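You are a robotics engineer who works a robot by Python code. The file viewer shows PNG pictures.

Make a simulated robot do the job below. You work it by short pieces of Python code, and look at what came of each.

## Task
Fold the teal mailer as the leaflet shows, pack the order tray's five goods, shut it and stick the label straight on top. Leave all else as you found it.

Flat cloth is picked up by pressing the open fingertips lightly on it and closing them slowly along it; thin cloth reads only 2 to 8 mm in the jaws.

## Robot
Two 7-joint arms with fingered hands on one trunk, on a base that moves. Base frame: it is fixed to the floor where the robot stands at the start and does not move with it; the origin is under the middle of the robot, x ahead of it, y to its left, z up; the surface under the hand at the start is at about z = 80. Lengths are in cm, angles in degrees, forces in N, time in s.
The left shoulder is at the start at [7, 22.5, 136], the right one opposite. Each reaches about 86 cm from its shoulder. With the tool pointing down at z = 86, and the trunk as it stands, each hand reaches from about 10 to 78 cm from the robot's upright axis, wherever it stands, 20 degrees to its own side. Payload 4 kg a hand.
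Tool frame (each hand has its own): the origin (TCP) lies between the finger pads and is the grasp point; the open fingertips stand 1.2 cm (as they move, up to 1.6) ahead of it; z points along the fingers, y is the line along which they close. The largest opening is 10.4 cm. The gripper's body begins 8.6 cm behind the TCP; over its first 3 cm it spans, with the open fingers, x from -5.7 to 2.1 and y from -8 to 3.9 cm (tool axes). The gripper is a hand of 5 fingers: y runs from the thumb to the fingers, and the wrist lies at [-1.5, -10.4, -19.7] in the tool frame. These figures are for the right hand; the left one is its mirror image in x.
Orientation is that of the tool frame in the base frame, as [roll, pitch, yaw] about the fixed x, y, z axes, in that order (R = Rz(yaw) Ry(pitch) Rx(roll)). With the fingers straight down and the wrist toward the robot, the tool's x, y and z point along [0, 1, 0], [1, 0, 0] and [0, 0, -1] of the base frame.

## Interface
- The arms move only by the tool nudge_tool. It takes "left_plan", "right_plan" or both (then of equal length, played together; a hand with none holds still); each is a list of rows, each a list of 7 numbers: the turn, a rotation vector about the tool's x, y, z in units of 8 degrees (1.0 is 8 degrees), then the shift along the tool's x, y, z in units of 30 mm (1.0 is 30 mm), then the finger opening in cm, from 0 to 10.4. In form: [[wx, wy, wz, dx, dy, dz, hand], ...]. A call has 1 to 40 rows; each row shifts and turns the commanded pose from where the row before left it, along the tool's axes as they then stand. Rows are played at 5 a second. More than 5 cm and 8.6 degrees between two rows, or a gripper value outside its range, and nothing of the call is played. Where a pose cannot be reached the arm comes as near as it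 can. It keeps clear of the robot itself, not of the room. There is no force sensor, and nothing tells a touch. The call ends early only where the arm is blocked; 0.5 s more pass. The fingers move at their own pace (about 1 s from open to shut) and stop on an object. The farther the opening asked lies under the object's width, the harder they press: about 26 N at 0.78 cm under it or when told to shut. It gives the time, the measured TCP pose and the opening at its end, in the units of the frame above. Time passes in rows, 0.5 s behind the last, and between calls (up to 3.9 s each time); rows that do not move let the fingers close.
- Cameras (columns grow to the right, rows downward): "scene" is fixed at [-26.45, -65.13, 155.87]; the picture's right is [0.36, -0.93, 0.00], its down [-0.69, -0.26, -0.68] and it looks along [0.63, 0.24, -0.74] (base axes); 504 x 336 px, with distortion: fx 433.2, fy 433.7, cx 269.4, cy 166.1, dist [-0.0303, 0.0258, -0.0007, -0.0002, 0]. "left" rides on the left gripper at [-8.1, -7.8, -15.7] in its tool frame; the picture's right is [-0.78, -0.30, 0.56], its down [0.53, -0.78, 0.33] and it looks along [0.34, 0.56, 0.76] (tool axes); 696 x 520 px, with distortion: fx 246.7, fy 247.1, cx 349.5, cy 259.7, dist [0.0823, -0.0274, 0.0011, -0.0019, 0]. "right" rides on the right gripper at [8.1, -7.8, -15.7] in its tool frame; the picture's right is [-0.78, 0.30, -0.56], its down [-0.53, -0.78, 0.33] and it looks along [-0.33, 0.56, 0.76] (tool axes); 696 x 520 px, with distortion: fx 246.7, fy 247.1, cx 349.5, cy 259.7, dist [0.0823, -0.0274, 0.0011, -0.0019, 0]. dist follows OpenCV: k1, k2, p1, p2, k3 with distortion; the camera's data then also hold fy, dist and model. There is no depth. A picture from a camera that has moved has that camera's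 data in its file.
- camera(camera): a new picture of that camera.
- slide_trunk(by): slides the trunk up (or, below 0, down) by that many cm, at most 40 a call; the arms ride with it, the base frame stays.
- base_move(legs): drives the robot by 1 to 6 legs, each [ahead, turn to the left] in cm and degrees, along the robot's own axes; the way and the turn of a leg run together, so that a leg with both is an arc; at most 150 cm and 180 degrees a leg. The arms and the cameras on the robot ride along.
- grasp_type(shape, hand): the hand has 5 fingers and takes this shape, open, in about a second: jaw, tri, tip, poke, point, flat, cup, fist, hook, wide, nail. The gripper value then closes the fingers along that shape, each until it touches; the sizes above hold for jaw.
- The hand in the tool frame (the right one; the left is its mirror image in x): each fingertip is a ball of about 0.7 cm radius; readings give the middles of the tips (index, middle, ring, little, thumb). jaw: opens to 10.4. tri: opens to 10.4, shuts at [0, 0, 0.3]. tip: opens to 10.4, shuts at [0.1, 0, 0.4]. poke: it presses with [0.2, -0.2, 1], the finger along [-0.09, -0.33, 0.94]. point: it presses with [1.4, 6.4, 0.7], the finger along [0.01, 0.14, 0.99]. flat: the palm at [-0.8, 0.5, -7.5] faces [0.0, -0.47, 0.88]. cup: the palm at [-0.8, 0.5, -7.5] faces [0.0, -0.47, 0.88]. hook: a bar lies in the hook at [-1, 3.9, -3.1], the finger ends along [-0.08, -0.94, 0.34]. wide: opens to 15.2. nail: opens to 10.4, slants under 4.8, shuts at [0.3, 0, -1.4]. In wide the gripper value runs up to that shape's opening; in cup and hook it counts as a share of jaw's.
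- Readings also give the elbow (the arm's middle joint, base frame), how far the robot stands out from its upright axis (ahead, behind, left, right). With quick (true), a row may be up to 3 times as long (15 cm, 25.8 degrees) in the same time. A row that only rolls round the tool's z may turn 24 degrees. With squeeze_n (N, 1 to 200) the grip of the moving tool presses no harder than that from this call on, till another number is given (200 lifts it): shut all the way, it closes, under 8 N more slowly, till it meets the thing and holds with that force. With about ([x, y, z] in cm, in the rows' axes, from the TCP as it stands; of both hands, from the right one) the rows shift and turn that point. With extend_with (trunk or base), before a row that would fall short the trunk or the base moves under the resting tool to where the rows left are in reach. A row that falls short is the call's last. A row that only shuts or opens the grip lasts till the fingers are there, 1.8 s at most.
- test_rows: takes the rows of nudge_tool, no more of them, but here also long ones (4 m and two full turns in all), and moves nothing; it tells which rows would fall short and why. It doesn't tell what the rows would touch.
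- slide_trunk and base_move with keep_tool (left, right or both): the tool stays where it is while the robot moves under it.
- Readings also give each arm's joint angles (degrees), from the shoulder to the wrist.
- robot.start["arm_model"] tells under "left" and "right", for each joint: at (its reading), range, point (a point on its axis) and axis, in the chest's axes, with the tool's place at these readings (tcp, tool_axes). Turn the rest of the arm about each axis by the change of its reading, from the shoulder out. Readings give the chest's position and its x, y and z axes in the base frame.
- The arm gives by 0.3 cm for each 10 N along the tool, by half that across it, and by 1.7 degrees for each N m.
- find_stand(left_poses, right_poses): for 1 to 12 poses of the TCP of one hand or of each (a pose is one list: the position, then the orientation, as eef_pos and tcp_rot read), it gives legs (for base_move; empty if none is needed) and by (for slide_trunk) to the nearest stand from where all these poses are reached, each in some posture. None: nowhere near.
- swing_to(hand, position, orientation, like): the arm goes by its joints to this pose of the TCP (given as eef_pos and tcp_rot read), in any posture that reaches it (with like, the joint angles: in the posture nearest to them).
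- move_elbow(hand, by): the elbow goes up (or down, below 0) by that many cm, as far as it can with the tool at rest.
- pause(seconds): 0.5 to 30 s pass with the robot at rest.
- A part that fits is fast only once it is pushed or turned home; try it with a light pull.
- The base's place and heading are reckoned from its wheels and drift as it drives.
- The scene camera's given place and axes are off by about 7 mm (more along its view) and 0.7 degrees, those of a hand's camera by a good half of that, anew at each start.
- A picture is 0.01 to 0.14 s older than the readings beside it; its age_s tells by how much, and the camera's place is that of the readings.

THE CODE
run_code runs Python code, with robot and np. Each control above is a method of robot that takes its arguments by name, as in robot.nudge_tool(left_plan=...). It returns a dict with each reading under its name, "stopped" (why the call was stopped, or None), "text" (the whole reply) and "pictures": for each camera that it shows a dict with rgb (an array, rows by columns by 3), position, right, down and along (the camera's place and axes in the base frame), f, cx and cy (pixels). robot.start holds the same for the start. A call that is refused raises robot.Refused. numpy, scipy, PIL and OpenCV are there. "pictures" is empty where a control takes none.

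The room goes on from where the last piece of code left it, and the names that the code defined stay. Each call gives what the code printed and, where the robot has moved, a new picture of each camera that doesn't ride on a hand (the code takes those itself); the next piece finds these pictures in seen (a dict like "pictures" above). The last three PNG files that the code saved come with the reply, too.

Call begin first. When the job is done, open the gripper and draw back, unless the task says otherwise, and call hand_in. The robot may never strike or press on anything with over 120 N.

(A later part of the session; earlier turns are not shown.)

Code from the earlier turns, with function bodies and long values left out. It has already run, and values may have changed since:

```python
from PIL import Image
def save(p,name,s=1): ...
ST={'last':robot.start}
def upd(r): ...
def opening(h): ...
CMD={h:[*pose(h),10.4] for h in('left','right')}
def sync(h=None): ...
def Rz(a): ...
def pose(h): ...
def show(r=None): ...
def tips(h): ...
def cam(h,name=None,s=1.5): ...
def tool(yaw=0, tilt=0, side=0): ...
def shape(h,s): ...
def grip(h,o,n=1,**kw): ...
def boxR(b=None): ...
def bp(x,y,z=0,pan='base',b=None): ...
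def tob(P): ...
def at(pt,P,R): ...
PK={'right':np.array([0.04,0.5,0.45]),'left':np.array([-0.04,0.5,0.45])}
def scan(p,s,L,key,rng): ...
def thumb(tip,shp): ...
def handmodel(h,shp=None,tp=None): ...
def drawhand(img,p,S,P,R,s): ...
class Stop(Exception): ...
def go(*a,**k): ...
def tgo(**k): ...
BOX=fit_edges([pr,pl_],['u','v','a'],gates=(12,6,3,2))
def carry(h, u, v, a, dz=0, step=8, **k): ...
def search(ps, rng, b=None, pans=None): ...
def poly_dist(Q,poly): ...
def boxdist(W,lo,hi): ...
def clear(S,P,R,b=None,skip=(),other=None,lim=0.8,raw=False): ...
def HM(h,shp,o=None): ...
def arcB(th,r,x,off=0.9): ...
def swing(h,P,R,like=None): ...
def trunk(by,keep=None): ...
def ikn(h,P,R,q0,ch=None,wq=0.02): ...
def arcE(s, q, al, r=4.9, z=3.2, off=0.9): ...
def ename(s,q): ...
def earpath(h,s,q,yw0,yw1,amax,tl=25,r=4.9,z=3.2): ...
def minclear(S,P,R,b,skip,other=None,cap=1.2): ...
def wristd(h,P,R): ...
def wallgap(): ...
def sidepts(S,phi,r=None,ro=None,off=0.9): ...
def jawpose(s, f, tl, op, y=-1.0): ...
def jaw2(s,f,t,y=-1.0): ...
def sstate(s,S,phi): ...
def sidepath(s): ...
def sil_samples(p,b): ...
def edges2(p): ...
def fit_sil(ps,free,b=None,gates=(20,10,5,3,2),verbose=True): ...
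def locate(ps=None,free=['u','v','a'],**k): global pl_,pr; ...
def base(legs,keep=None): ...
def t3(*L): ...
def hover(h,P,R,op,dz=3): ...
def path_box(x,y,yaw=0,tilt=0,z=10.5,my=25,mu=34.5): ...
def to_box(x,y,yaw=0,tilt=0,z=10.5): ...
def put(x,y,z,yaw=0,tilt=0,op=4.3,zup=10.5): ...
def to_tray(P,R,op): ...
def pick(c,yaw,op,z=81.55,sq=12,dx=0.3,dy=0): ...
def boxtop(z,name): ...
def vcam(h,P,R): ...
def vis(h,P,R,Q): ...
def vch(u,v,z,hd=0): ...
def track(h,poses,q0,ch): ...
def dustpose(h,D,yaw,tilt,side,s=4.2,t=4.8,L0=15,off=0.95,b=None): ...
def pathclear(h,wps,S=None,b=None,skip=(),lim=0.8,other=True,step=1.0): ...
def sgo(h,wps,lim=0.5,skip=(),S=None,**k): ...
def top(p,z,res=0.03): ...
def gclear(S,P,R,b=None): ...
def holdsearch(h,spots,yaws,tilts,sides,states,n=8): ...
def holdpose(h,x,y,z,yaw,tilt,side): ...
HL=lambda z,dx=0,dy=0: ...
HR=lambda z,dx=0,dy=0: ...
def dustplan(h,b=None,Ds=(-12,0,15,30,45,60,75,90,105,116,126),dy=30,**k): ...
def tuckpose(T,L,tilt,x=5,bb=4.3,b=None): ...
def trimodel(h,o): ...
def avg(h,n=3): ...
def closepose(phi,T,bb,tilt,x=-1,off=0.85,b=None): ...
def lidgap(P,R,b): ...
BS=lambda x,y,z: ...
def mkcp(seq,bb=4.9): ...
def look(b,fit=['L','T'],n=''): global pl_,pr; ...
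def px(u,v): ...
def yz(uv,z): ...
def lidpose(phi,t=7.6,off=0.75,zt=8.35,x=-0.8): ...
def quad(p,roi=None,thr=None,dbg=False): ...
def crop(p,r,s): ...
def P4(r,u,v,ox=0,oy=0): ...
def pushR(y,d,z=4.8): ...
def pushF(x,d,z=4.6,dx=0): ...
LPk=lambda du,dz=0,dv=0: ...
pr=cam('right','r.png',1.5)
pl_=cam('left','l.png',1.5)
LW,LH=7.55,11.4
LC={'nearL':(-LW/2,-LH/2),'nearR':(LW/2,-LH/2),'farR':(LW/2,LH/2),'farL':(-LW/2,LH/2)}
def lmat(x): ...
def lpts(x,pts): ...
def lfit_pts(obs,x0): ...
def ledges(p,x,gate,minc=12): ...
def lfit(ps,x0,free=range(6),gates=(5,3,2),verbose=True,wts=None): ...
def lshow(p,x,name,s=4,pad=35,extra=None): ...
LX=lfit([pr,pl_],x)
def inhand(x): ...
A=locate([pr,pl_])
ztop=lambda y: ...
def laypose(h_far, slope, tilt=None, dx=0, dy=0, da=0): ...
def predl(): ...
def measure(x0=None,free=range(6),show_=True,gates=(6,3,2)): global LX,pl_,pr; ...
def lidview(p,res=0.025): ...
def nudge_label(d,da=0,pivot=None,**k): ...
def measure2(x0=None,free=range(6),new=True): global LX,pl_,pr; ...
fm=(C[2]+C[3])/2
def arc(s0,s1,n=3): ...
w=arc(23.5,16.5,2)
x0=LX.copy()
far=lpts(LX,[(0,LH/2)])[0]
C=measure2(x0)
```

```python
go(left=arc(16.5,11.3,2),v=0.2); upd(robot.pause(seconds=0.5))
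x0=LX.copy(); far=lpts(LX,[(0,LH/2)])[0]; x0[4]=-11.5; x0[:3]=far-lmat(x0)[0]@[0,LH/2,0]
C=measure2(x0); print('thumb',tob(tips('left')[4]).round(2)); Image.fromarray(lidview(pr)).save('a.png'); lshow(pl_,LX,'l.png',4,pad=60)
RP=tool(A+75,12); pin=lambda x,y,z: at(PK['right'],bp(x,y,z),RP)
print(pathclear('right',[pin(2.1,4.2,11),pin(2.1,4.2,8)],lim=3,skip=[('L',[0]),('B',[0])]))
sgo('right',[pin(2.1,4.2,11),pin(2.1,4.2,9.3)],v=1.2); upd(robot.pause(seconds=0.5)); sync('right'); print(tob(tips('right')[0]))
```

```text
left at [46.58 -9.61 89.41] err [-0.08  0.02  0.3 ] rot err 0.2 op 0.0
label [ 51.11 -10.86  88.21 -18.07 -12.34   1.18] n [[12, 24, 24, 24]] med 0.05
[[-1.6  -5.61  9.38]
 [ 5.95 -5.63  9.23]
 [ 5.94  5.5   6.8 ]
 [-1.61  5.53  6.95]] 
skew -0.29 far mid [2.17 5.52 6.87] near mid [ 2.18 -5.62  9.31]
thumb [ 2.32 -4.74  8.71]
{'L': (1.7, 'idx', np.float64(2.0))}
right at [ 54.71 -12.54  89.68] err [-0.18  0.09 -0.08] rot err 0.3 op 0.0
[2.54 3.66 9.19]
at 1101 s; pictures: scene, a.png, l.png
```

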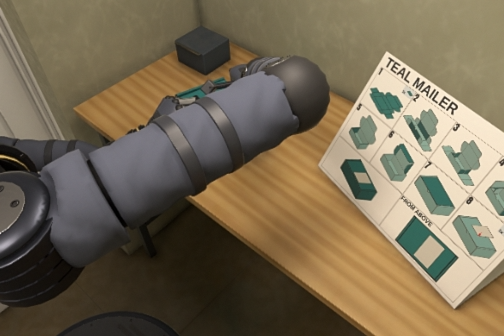

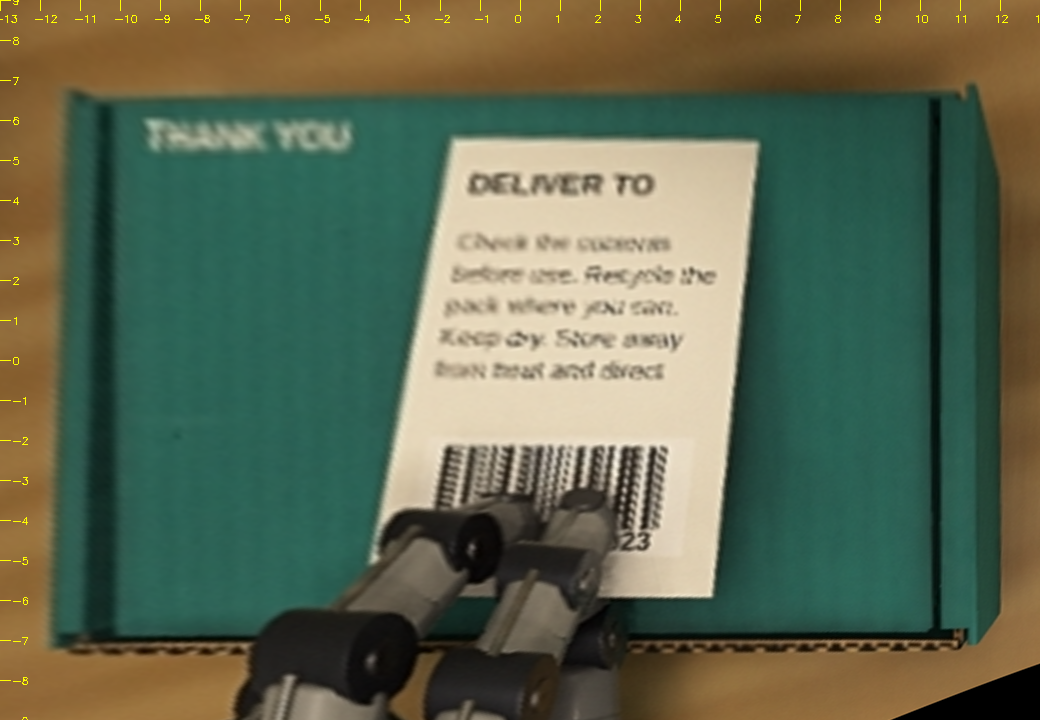

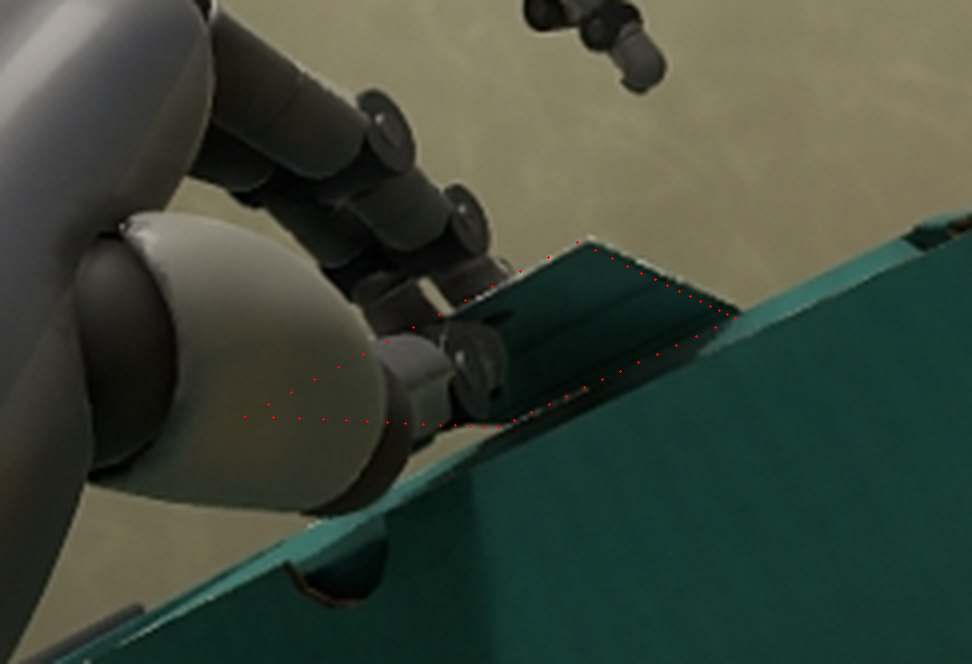

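```python
tp_=[]
for i in range(3): upd(robot.pause(seconds=0.5)); tp_.append(ST['last']['right_fingertips'][0])
PKn=np.mean(tp_,0); print(PKn,PK['right'])
pin=lambda x,y,z: at(PKn,bp(x,y,z),RP)
go(right=pin(2.15,4.2,8.6),v=0.3); go(right=pin(2.15,4.2,7.55),v=0.15); upd(robot.pause(seconds=0.5))
print(tob(tips('right')[0]).round(2),tob(tips('left')[4]).round(2))
C=measure2(LX); Image.fromarray(lidview(pr)).save('a.png'); lshow(pl_,LX,'l.png',4,pad=60)
```

```text
[0.27 0.   0.36] [0.04 0.5  0.45]
right at [ 55.33 -12.61  89.2 ] err [-0.02 -0.23  0.13] rot err 0.3 op 0.0
right at [ 55.49 -12.42  88.37] err [ 0.15 -0.04  0.35] rot err 0.4 op 0.0
[2.12 4.41 7.98] [ 2.4  -4.71  8.66]
label [ 51.04 -10.86  88.2  -18.07 -12.01   0.38] n [[13, 24, 12, 20]] med 0.06
[[-1.58 -5.7   9.29]
 [ 5.97 -5.7   9.24]
 [ 5.96  5.45  6.87]
 [-1.59  5.45  6.92]] 
skew -0.28 far mid [2.18 5.45 6.9 ] near mid [ 2.19 -5.7   9.27]
at 1106 s; pictures: scene, a.png, l.png
```

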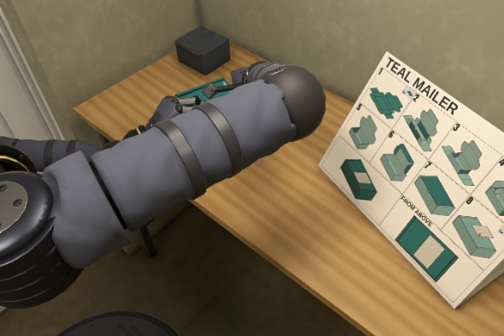

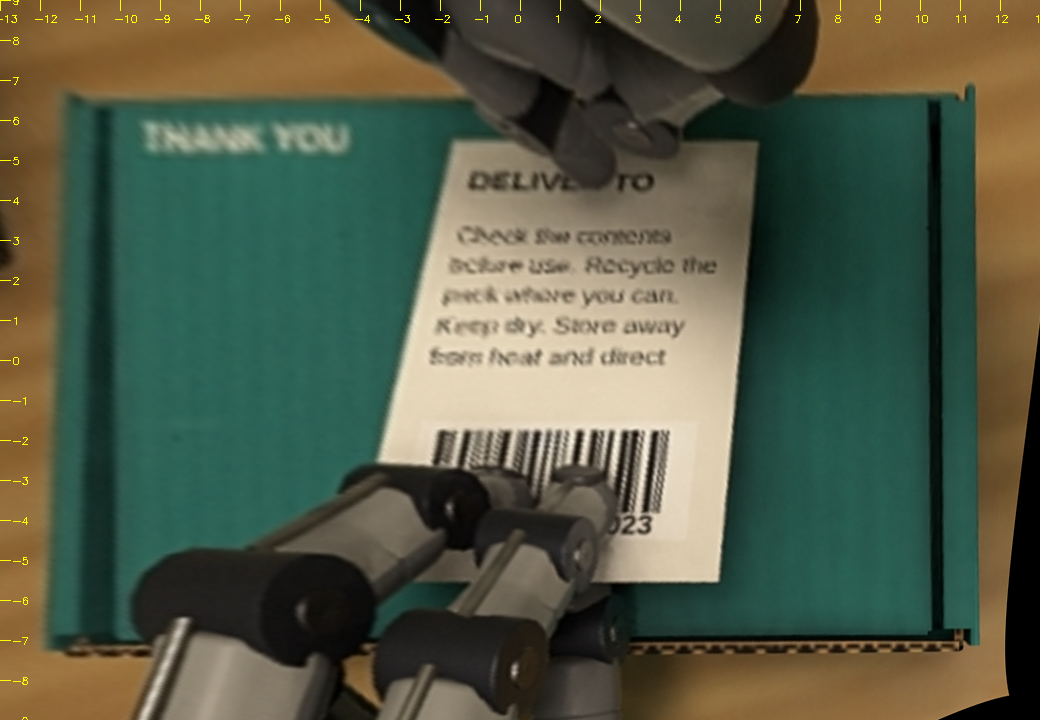

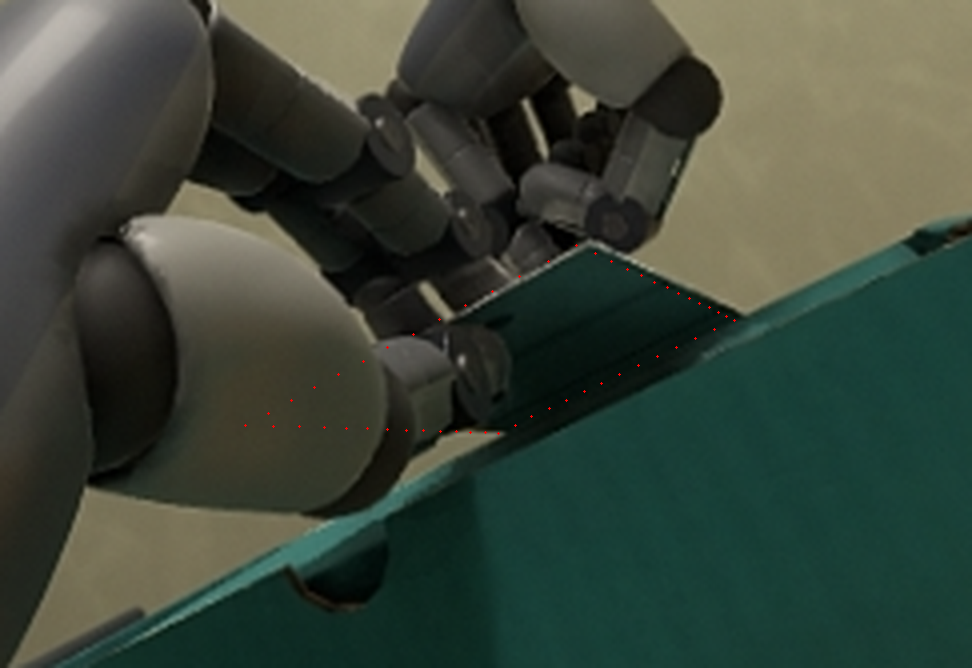

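```python
P,R=CMD['left'][:2]
go(left=[(P+[0,0,0.2],R,0.6),(P+[0,0,0.4],R,1.3),(P+[0,0,0.4],R,1.3),(P+[0,0,0.4],R,1.3)],v=0.2)
print(opening('left'),tob(tips('left')[4]).round(2))
go(left=(P+[0,0,0.4]+boxR()@[0,-3.2,0],R,1.3),v=0.25); upd(robot.pause(seconds=0.5))
print(tob(tips('right')[0]).round(2),tob(tips('left')[4]).round(2))
x0=LX.copy(); far=lpts(LX,[(0,LH/2)])[0]; x0[4]=1.7; x0[:3]=far-lmat(x0)[0]@[0,LH/2,0]
C=measure2(x0); Image.fromarray(lidview(pr)).save('a.png'); save(pr,'r.png',1.4); save(pl_,'l.png',1.4)
```

```text
left at [46.72 -9.69 89.67] err [ 0.07 -0.07  0.16] rot err 0.2 op 1.37
1.37 [ 2.47 -4.84  7.97]
left at [43.74 -8.44 89.54] err [0.13 0.2  0.03] rot err 0.3 op 1.36
[2.09 4.44 7.71] [ 2.24 -7.96  7.84]
label [ 50.77 -10.72  86.84 -17.88   1.73   0.77] n [[23, 24, 11, 24]] med 0.06
[[-1.6  -6.14  6.6 ]
 [ 5.95 -6.1   6.5 ]
 [ 5.9   5.29  6.84]
 [-1.65  5.26  6.94]] 
skew -0.10 far mid [2.12 5.27 6.89] near mid [ 2.17 -6.12  6.55]
at 1111 s; pictures: scene, a.png, r.png, l.png
```

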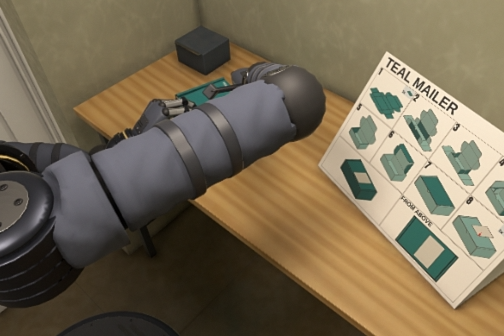

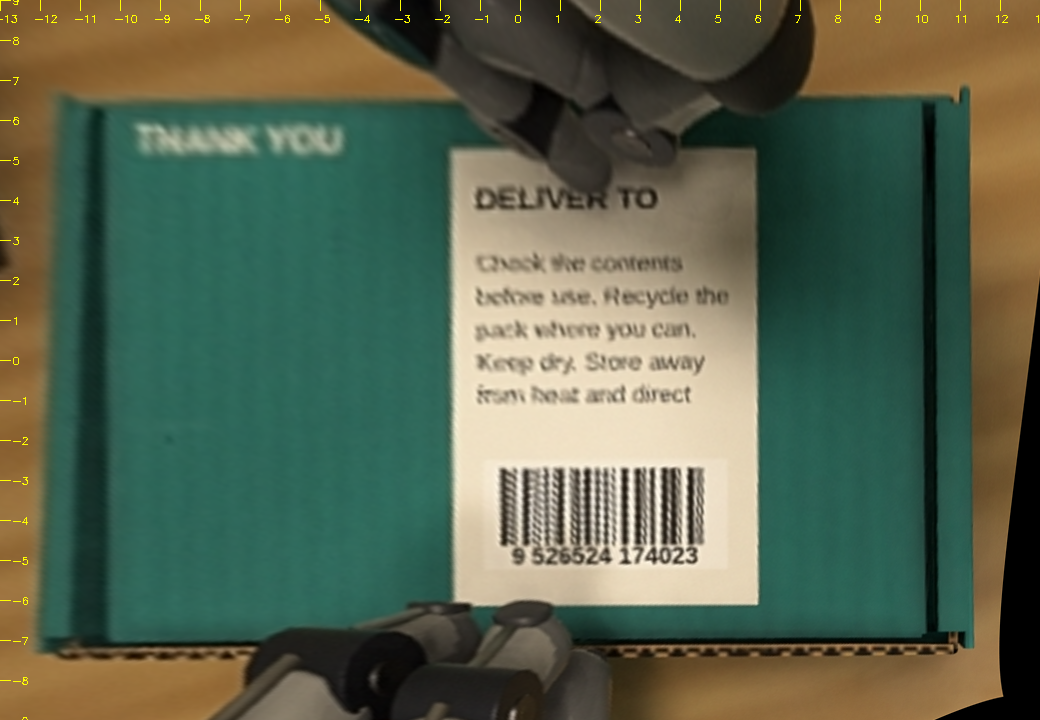

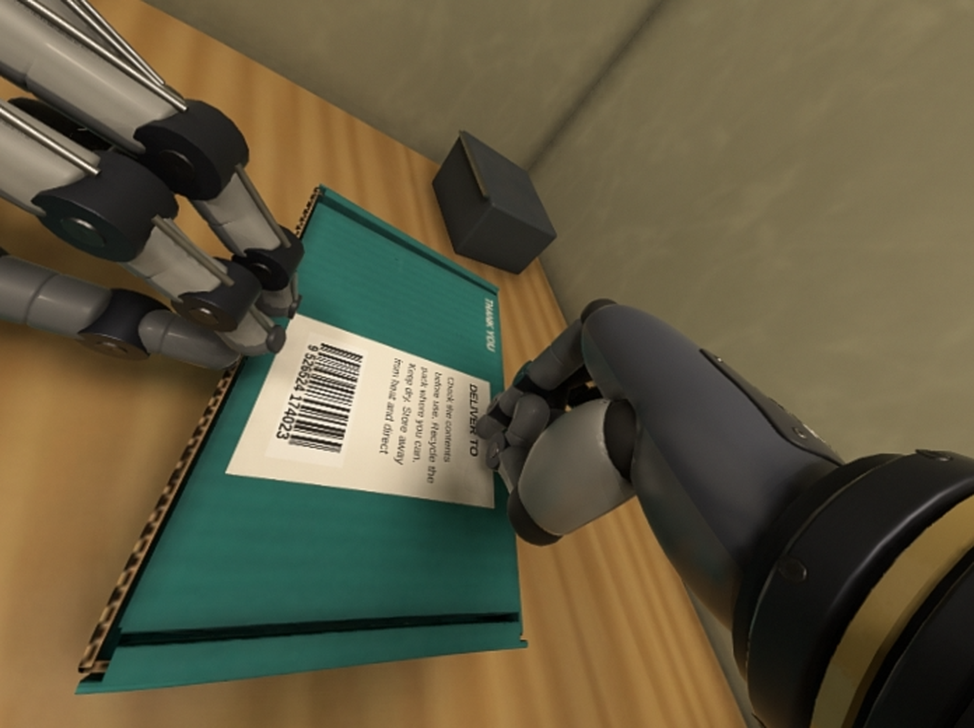

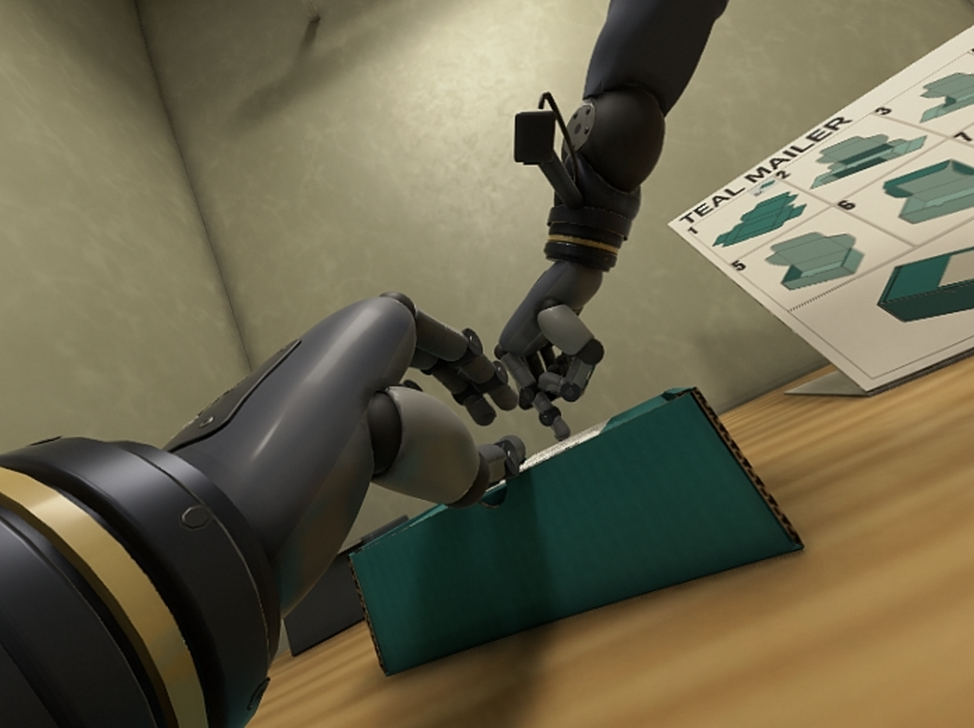

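```python
P,R=CMD['left'][:2]
go(left=[(P+boxR()@[0,-2,2],R),(P+boxR()@[-8,-3,7],tool(A-5,55),4)],v=1.5)
cx,cy=2.15,-0.4
def press(x,y,d=0.42,hold=1.0):
    zc=ztop(y)+0.8
    go(right=pin(x,y,zc+1.0),v=1.2,quiet=True); go(right=pin(x,y,zc-d),v=0.3,quiet=True); upd(robot.pause(seconds=hold))
    print((x,y),'tip',tob(tips('right')[0]).round(2),'give %.2f'%(pose('right')[0]-CMD['right'][0])[2])
    go(right=pin(x,y,zc+1.0),v=0.7,quiet=True)
go(right=pin(2.15,4.2,7.3),v=0.2); upd(robot.pause(seconds=1)); go(right=pin(2.15,4.2,8.8),v=0.5)
print(go(right=[pin(cx-2.6,cy-4.4,7),pin(cx+2.6,cy-4.4,7),pin(cx-2.6,cy+4.4,7)],test=True))
for dx,dy in [(0,0),(0,-4.2)]: press(cx+dx,cy+dy,hold=1.5)
C=measure2(LX); Image.fromarray(lidview(pr)).save('a.png'); save(pl_,'l.png',1.4)
```

```text
left at [43.45 -0.03 96.78] err [0.2  0.07 0.27] rot err 0.3 op 3.99
right at [ 55.48 -12.4   88.06] err [ 0.13 -0.03  0.29] rot err 0.3 op 0.0
right at [ 55.41 -12.43  89.37] err [ 0.07 -0.05  0.1 ] rot err 0.3 op 0.0
TEST every row is in reach
True
(2.15, -0.4) tip [ 2.15 -0.27  7.54] give 0.43
(2.15, -4.6000000000000005) tip [ 2.29 -4.31  7.42] give 0.46
label [ 50.63 -10.85  87.04 -17.97   1.46  -0.29] n [[24, 14, 1, 8]] med 0.05
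[[-1.45 -6.23  6.76]
 [ 6.1  -6.2   6.8 ]
 [ 6.07  5.19  7.09]
 [-1.48  5.17  7.05]] 
skew -0.18 far mid [2.29 5.18 7.07] near mid [ 2.33 -6.21  6.78]
at 1126 s; pictures: scene, a.png, l.png
```

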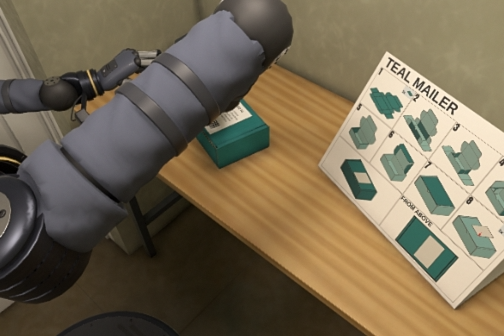

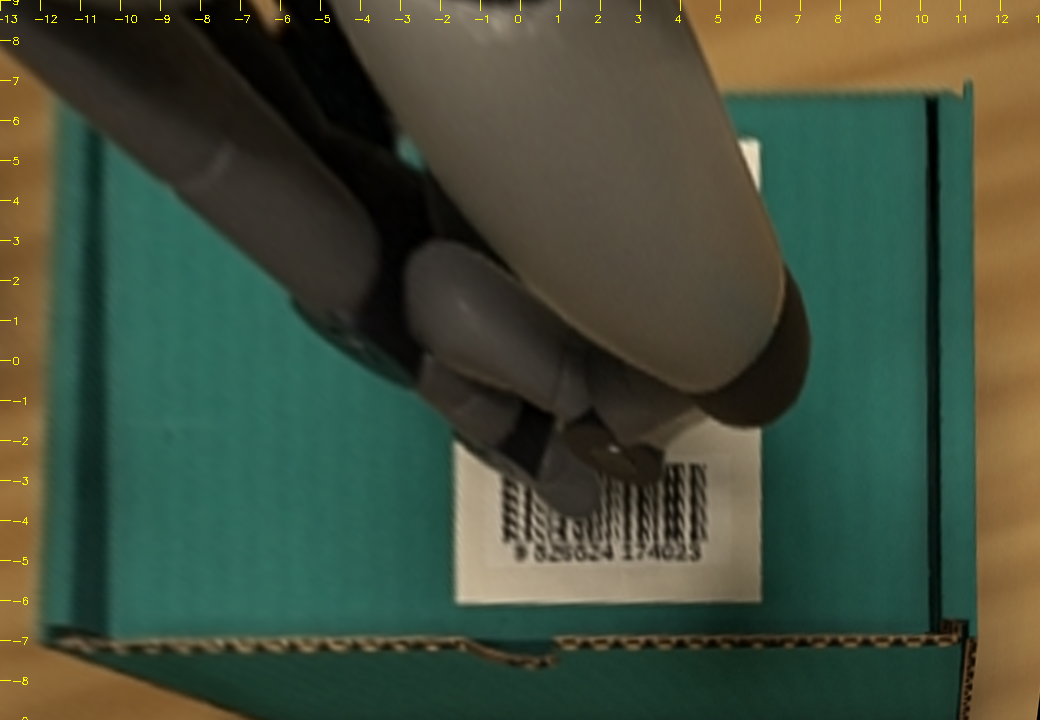

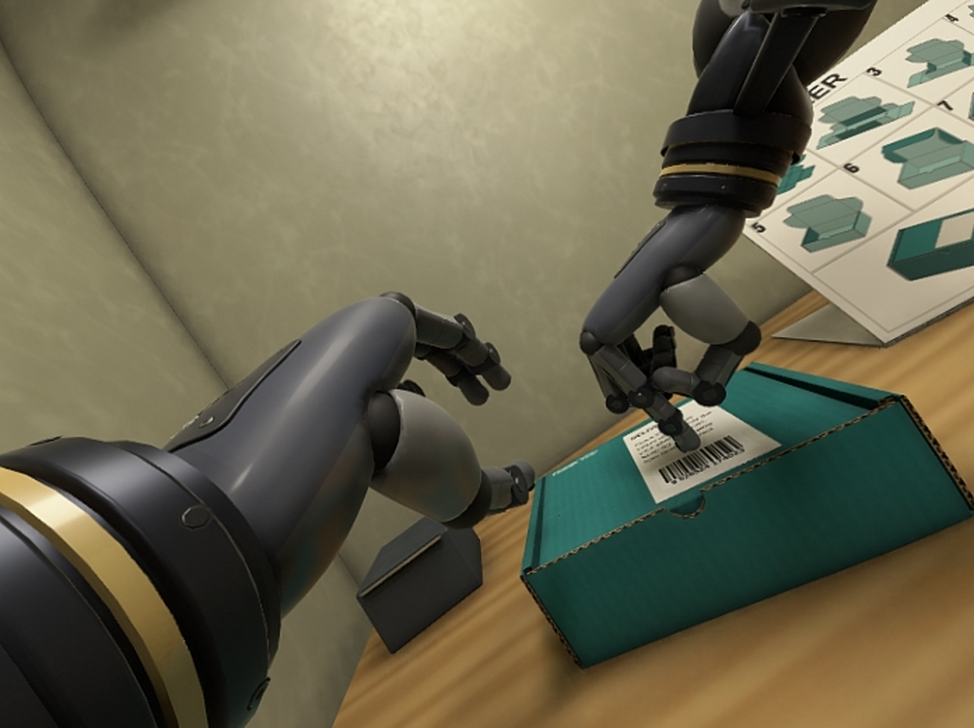

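```python
for dx,dy in [(2.6,-4.4),(-2.6,-4.4),(-2.6,0),(-2.6,4.4),(2.6,4.4),(2.6,0),(0,2),(0,-2)]: press(cx+dx,cy+dy,d=0.38,hold=0.8)
sgo('right',[pin(cx,cy,12),(bp(9,10,19),tool(A+70,8))],v=2,lim=0.3); upd(robot.pause(seconds=1))
pr=cam('right'); pl_=cam('left'); BOX.update(fit_sil([pr,pl_],['u','v','a'],gates=(5,3,2)))
C=measure2(LX,new=False); Image.fromarray(lidview(pr)).save('a.png'); save(pl_,'l.png',1.4); save(pr,'r.png',1.4)
```

```text
(4.75, -4.800000000000001) tip [ 5.   -4.64  7.34] give 0.31
(-0.4500000000000002, -4.800000000000001) tip [-0.28 -4.65  7.25] give 0.24
(-0.4500000000000002, -0.4) tip [-0.33 -0.14  7.52] give 0.35
(-0.4500000000000002, 4.0) tip [-0.41  4.08  7.61] give 0.30
(4.75, 4.0) tip [4.85 4.19 7.58] give 0.29
(4.75, -0.4) tip [ 5.14 -0.36  7.48] give 0.33
(2.15, 1.6) tip [2.37 1.76 7.54] give 0.37
(2.15, -2.4) tip [ 2.43 -2.25  7.4 ] give 0.30
right at [ 58.4  -20.6   98.94] err [-0.14 -0.12 -0.18] rot err 0.1 op 0.0
{'u': 51.54, 'v': -8.85, 'a': -17.63} n 1421 of 1495 med 0.87
label [ 50.7  -10.94  86.83 -17.97   2.11   1.08] n [[24, 24, 24, 24]] med 0.06
[[-1.56 -5.84  6.58]
 [ 5.99 -5.88  6.43]
 [ 6.05  5.51  6.85]
 [-1.49  5.55  7.  ]] 
skew -0.69 far mid [2.28 5.53 6.92] near mid [ 2.21 -5.86  6.5 ]
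at 1163 s; pictures: scene, a.png, l.png, r.png
```

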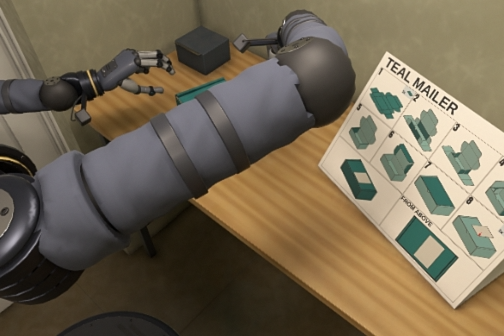

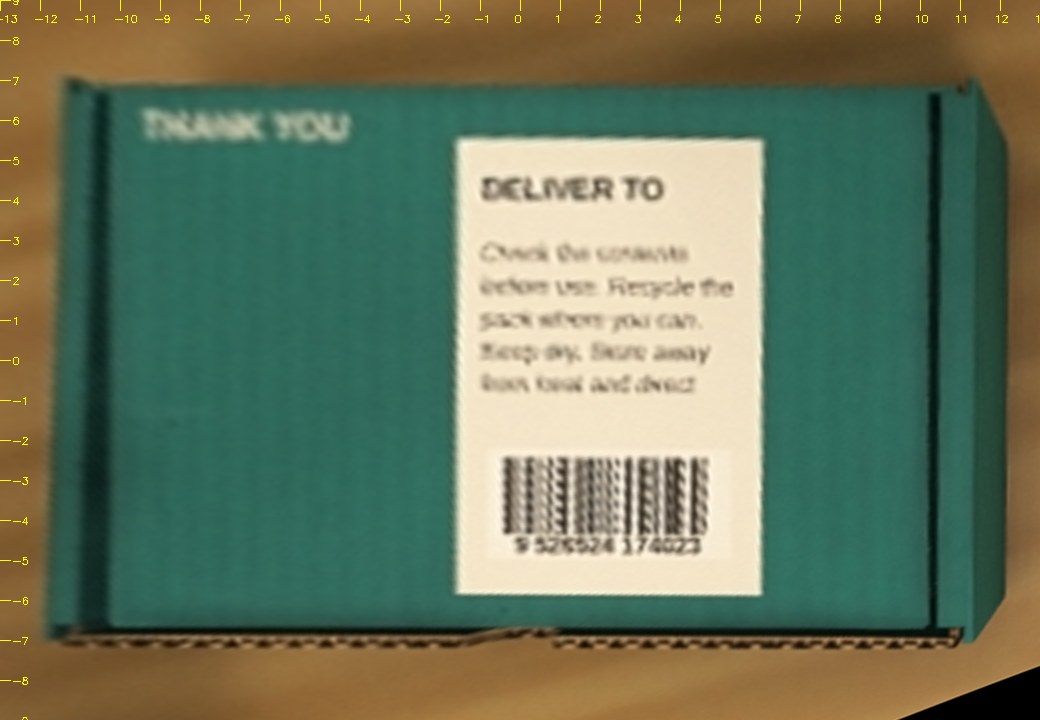

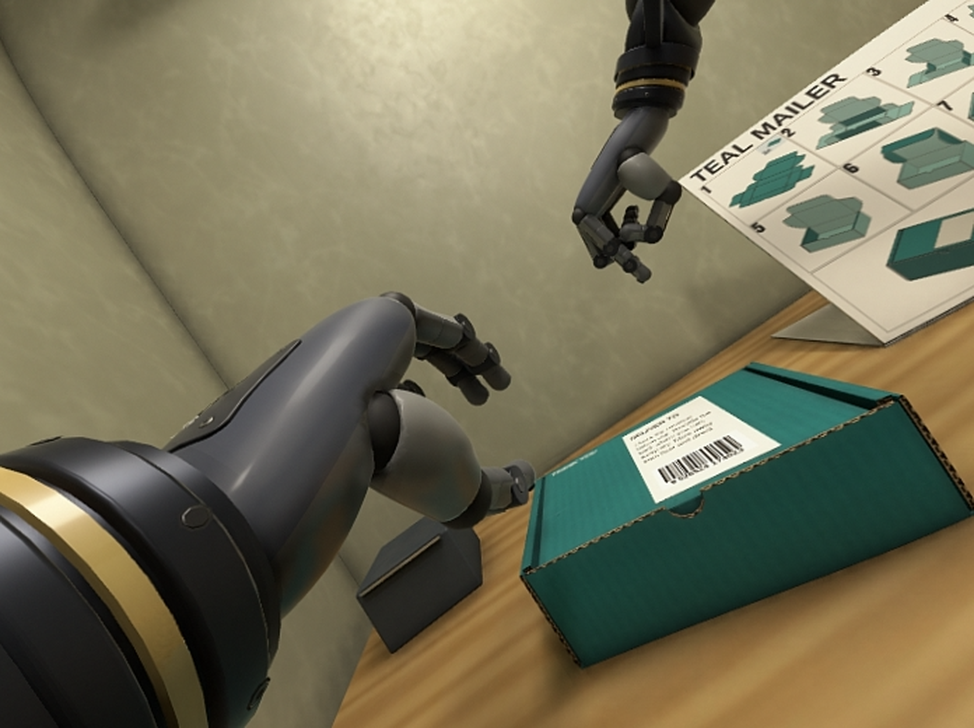

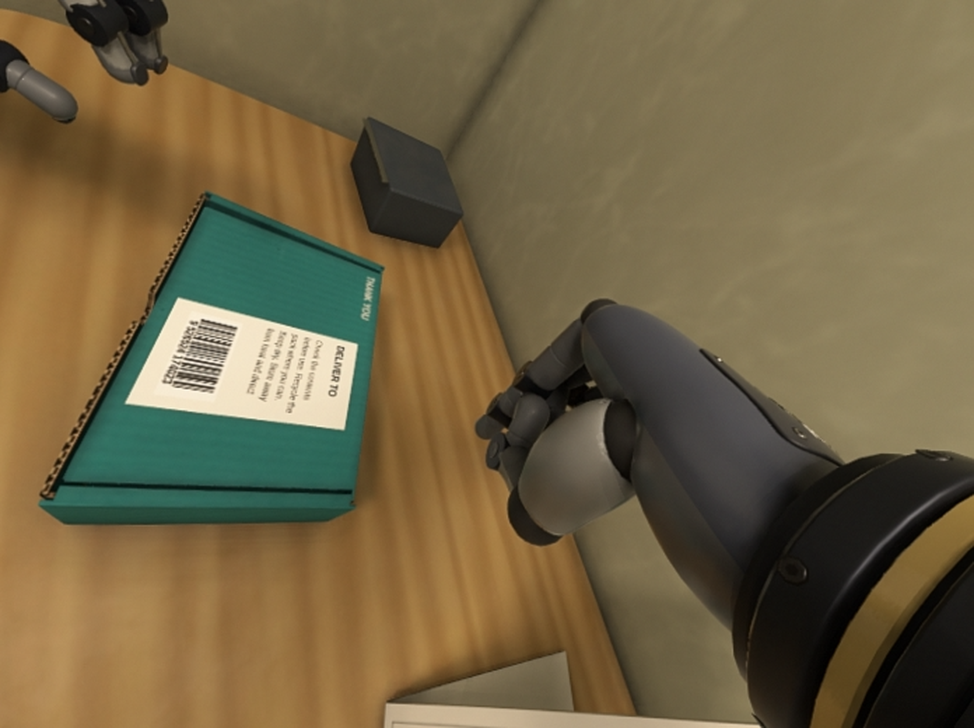

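```python
sgo('right',[((50,-27,102),tool(42,18))],v=2.5)
trunk(10)
shape('right','jaw'); shape('left','jaw'); sync()
base([[-14,0]])
grip('left',10.4); grip('right',10.4)
upd(robot.pause(seconds=8)); show()
ps=cam('scene'); s0=robot.start['pictures']['scene']['rgb']
Image.fromarray(np.vstack([s0,ps['rgb']])).resize((907,1210),Image.LANCZOS).save('s.png')
pr=cam('right','r.png',1.4); pl_=cam('left','l.png',1.4)
```

```text
right at [ 49.85 -27.28 101.86] err [-0.15 -0.28 -0.14] rot err 0.4 op 0.0
base [-22.87 -15.5 ] 2.0 None
t 1179.1 stopped: None chest [-22.9  -15.74 130.42]
  left [ 29.3   -0.52 106.67] [124.9   0.1  66.6] op 9.62 jaw q [ 11.  51. -41. 124. -45. -26.  88.] el [-11.89  32.2  109.49]
  right [ 35.86 -27.54 111.69] [161.8  -0.2 132.2] op 9.59 jaw q [ 116.   50. -129.  109.   63.  -15.   43.] el [  6.39 -61.81 138.7 ]
at 1181 s; pictures: scene, s.png, r.png, l.png
```

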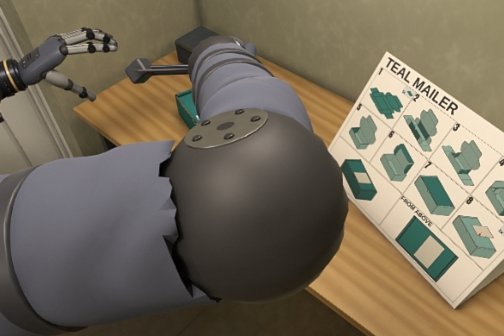

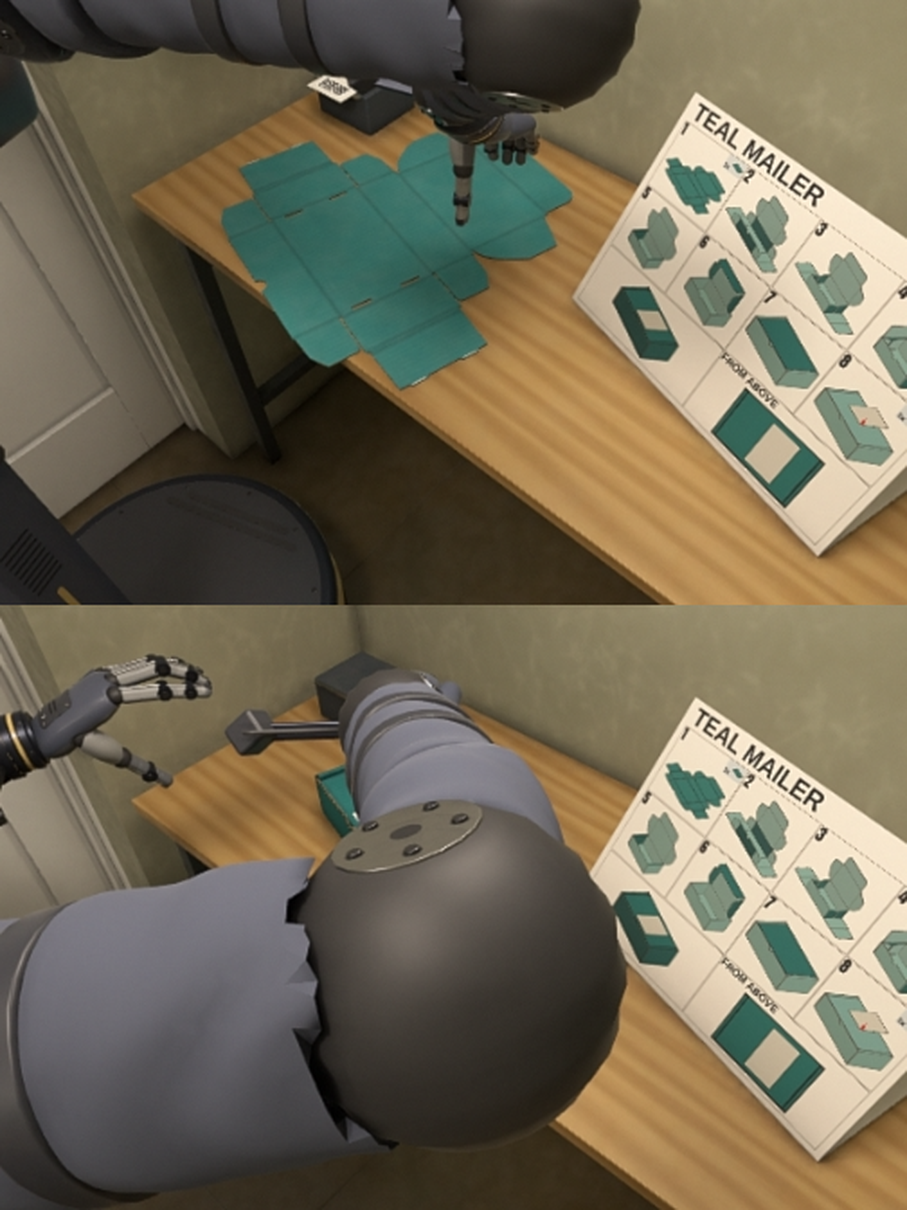

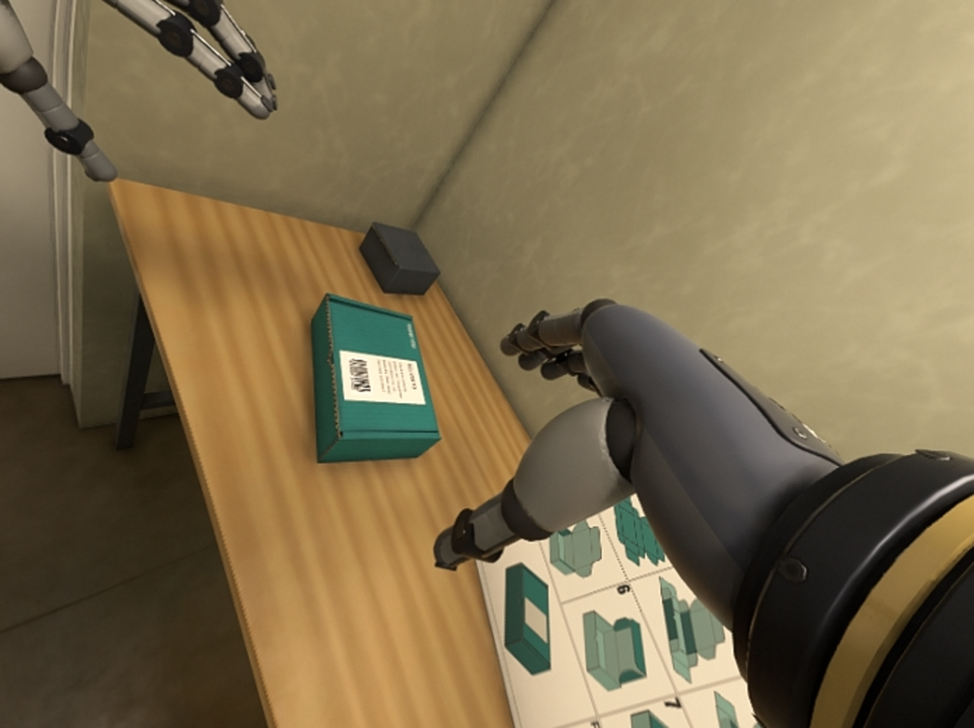

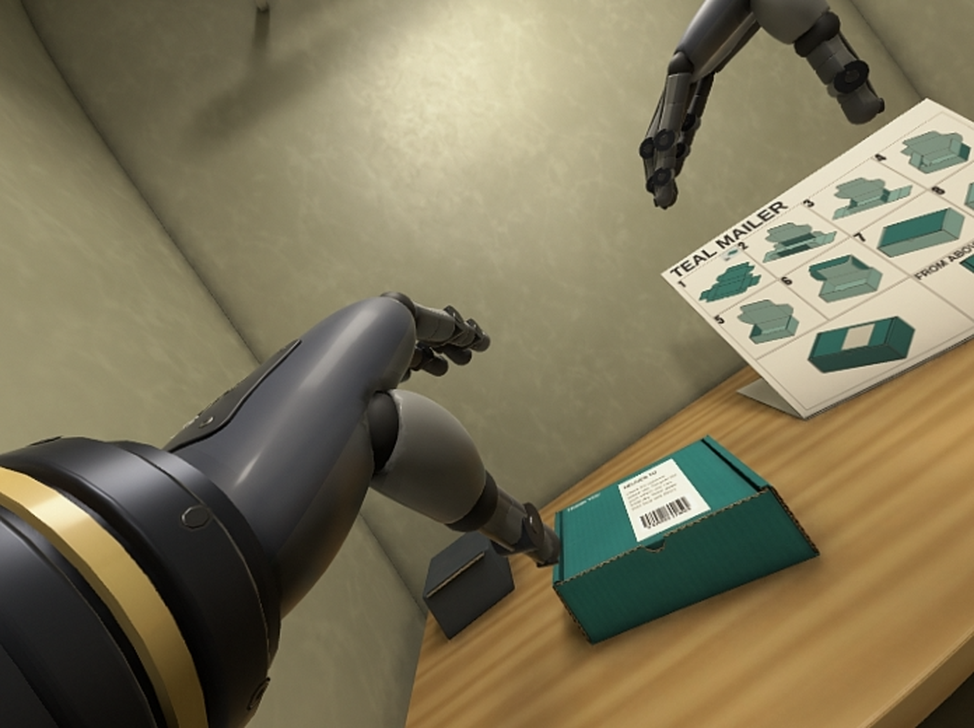

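Request:
hand_in()

```text
Handed in.
```

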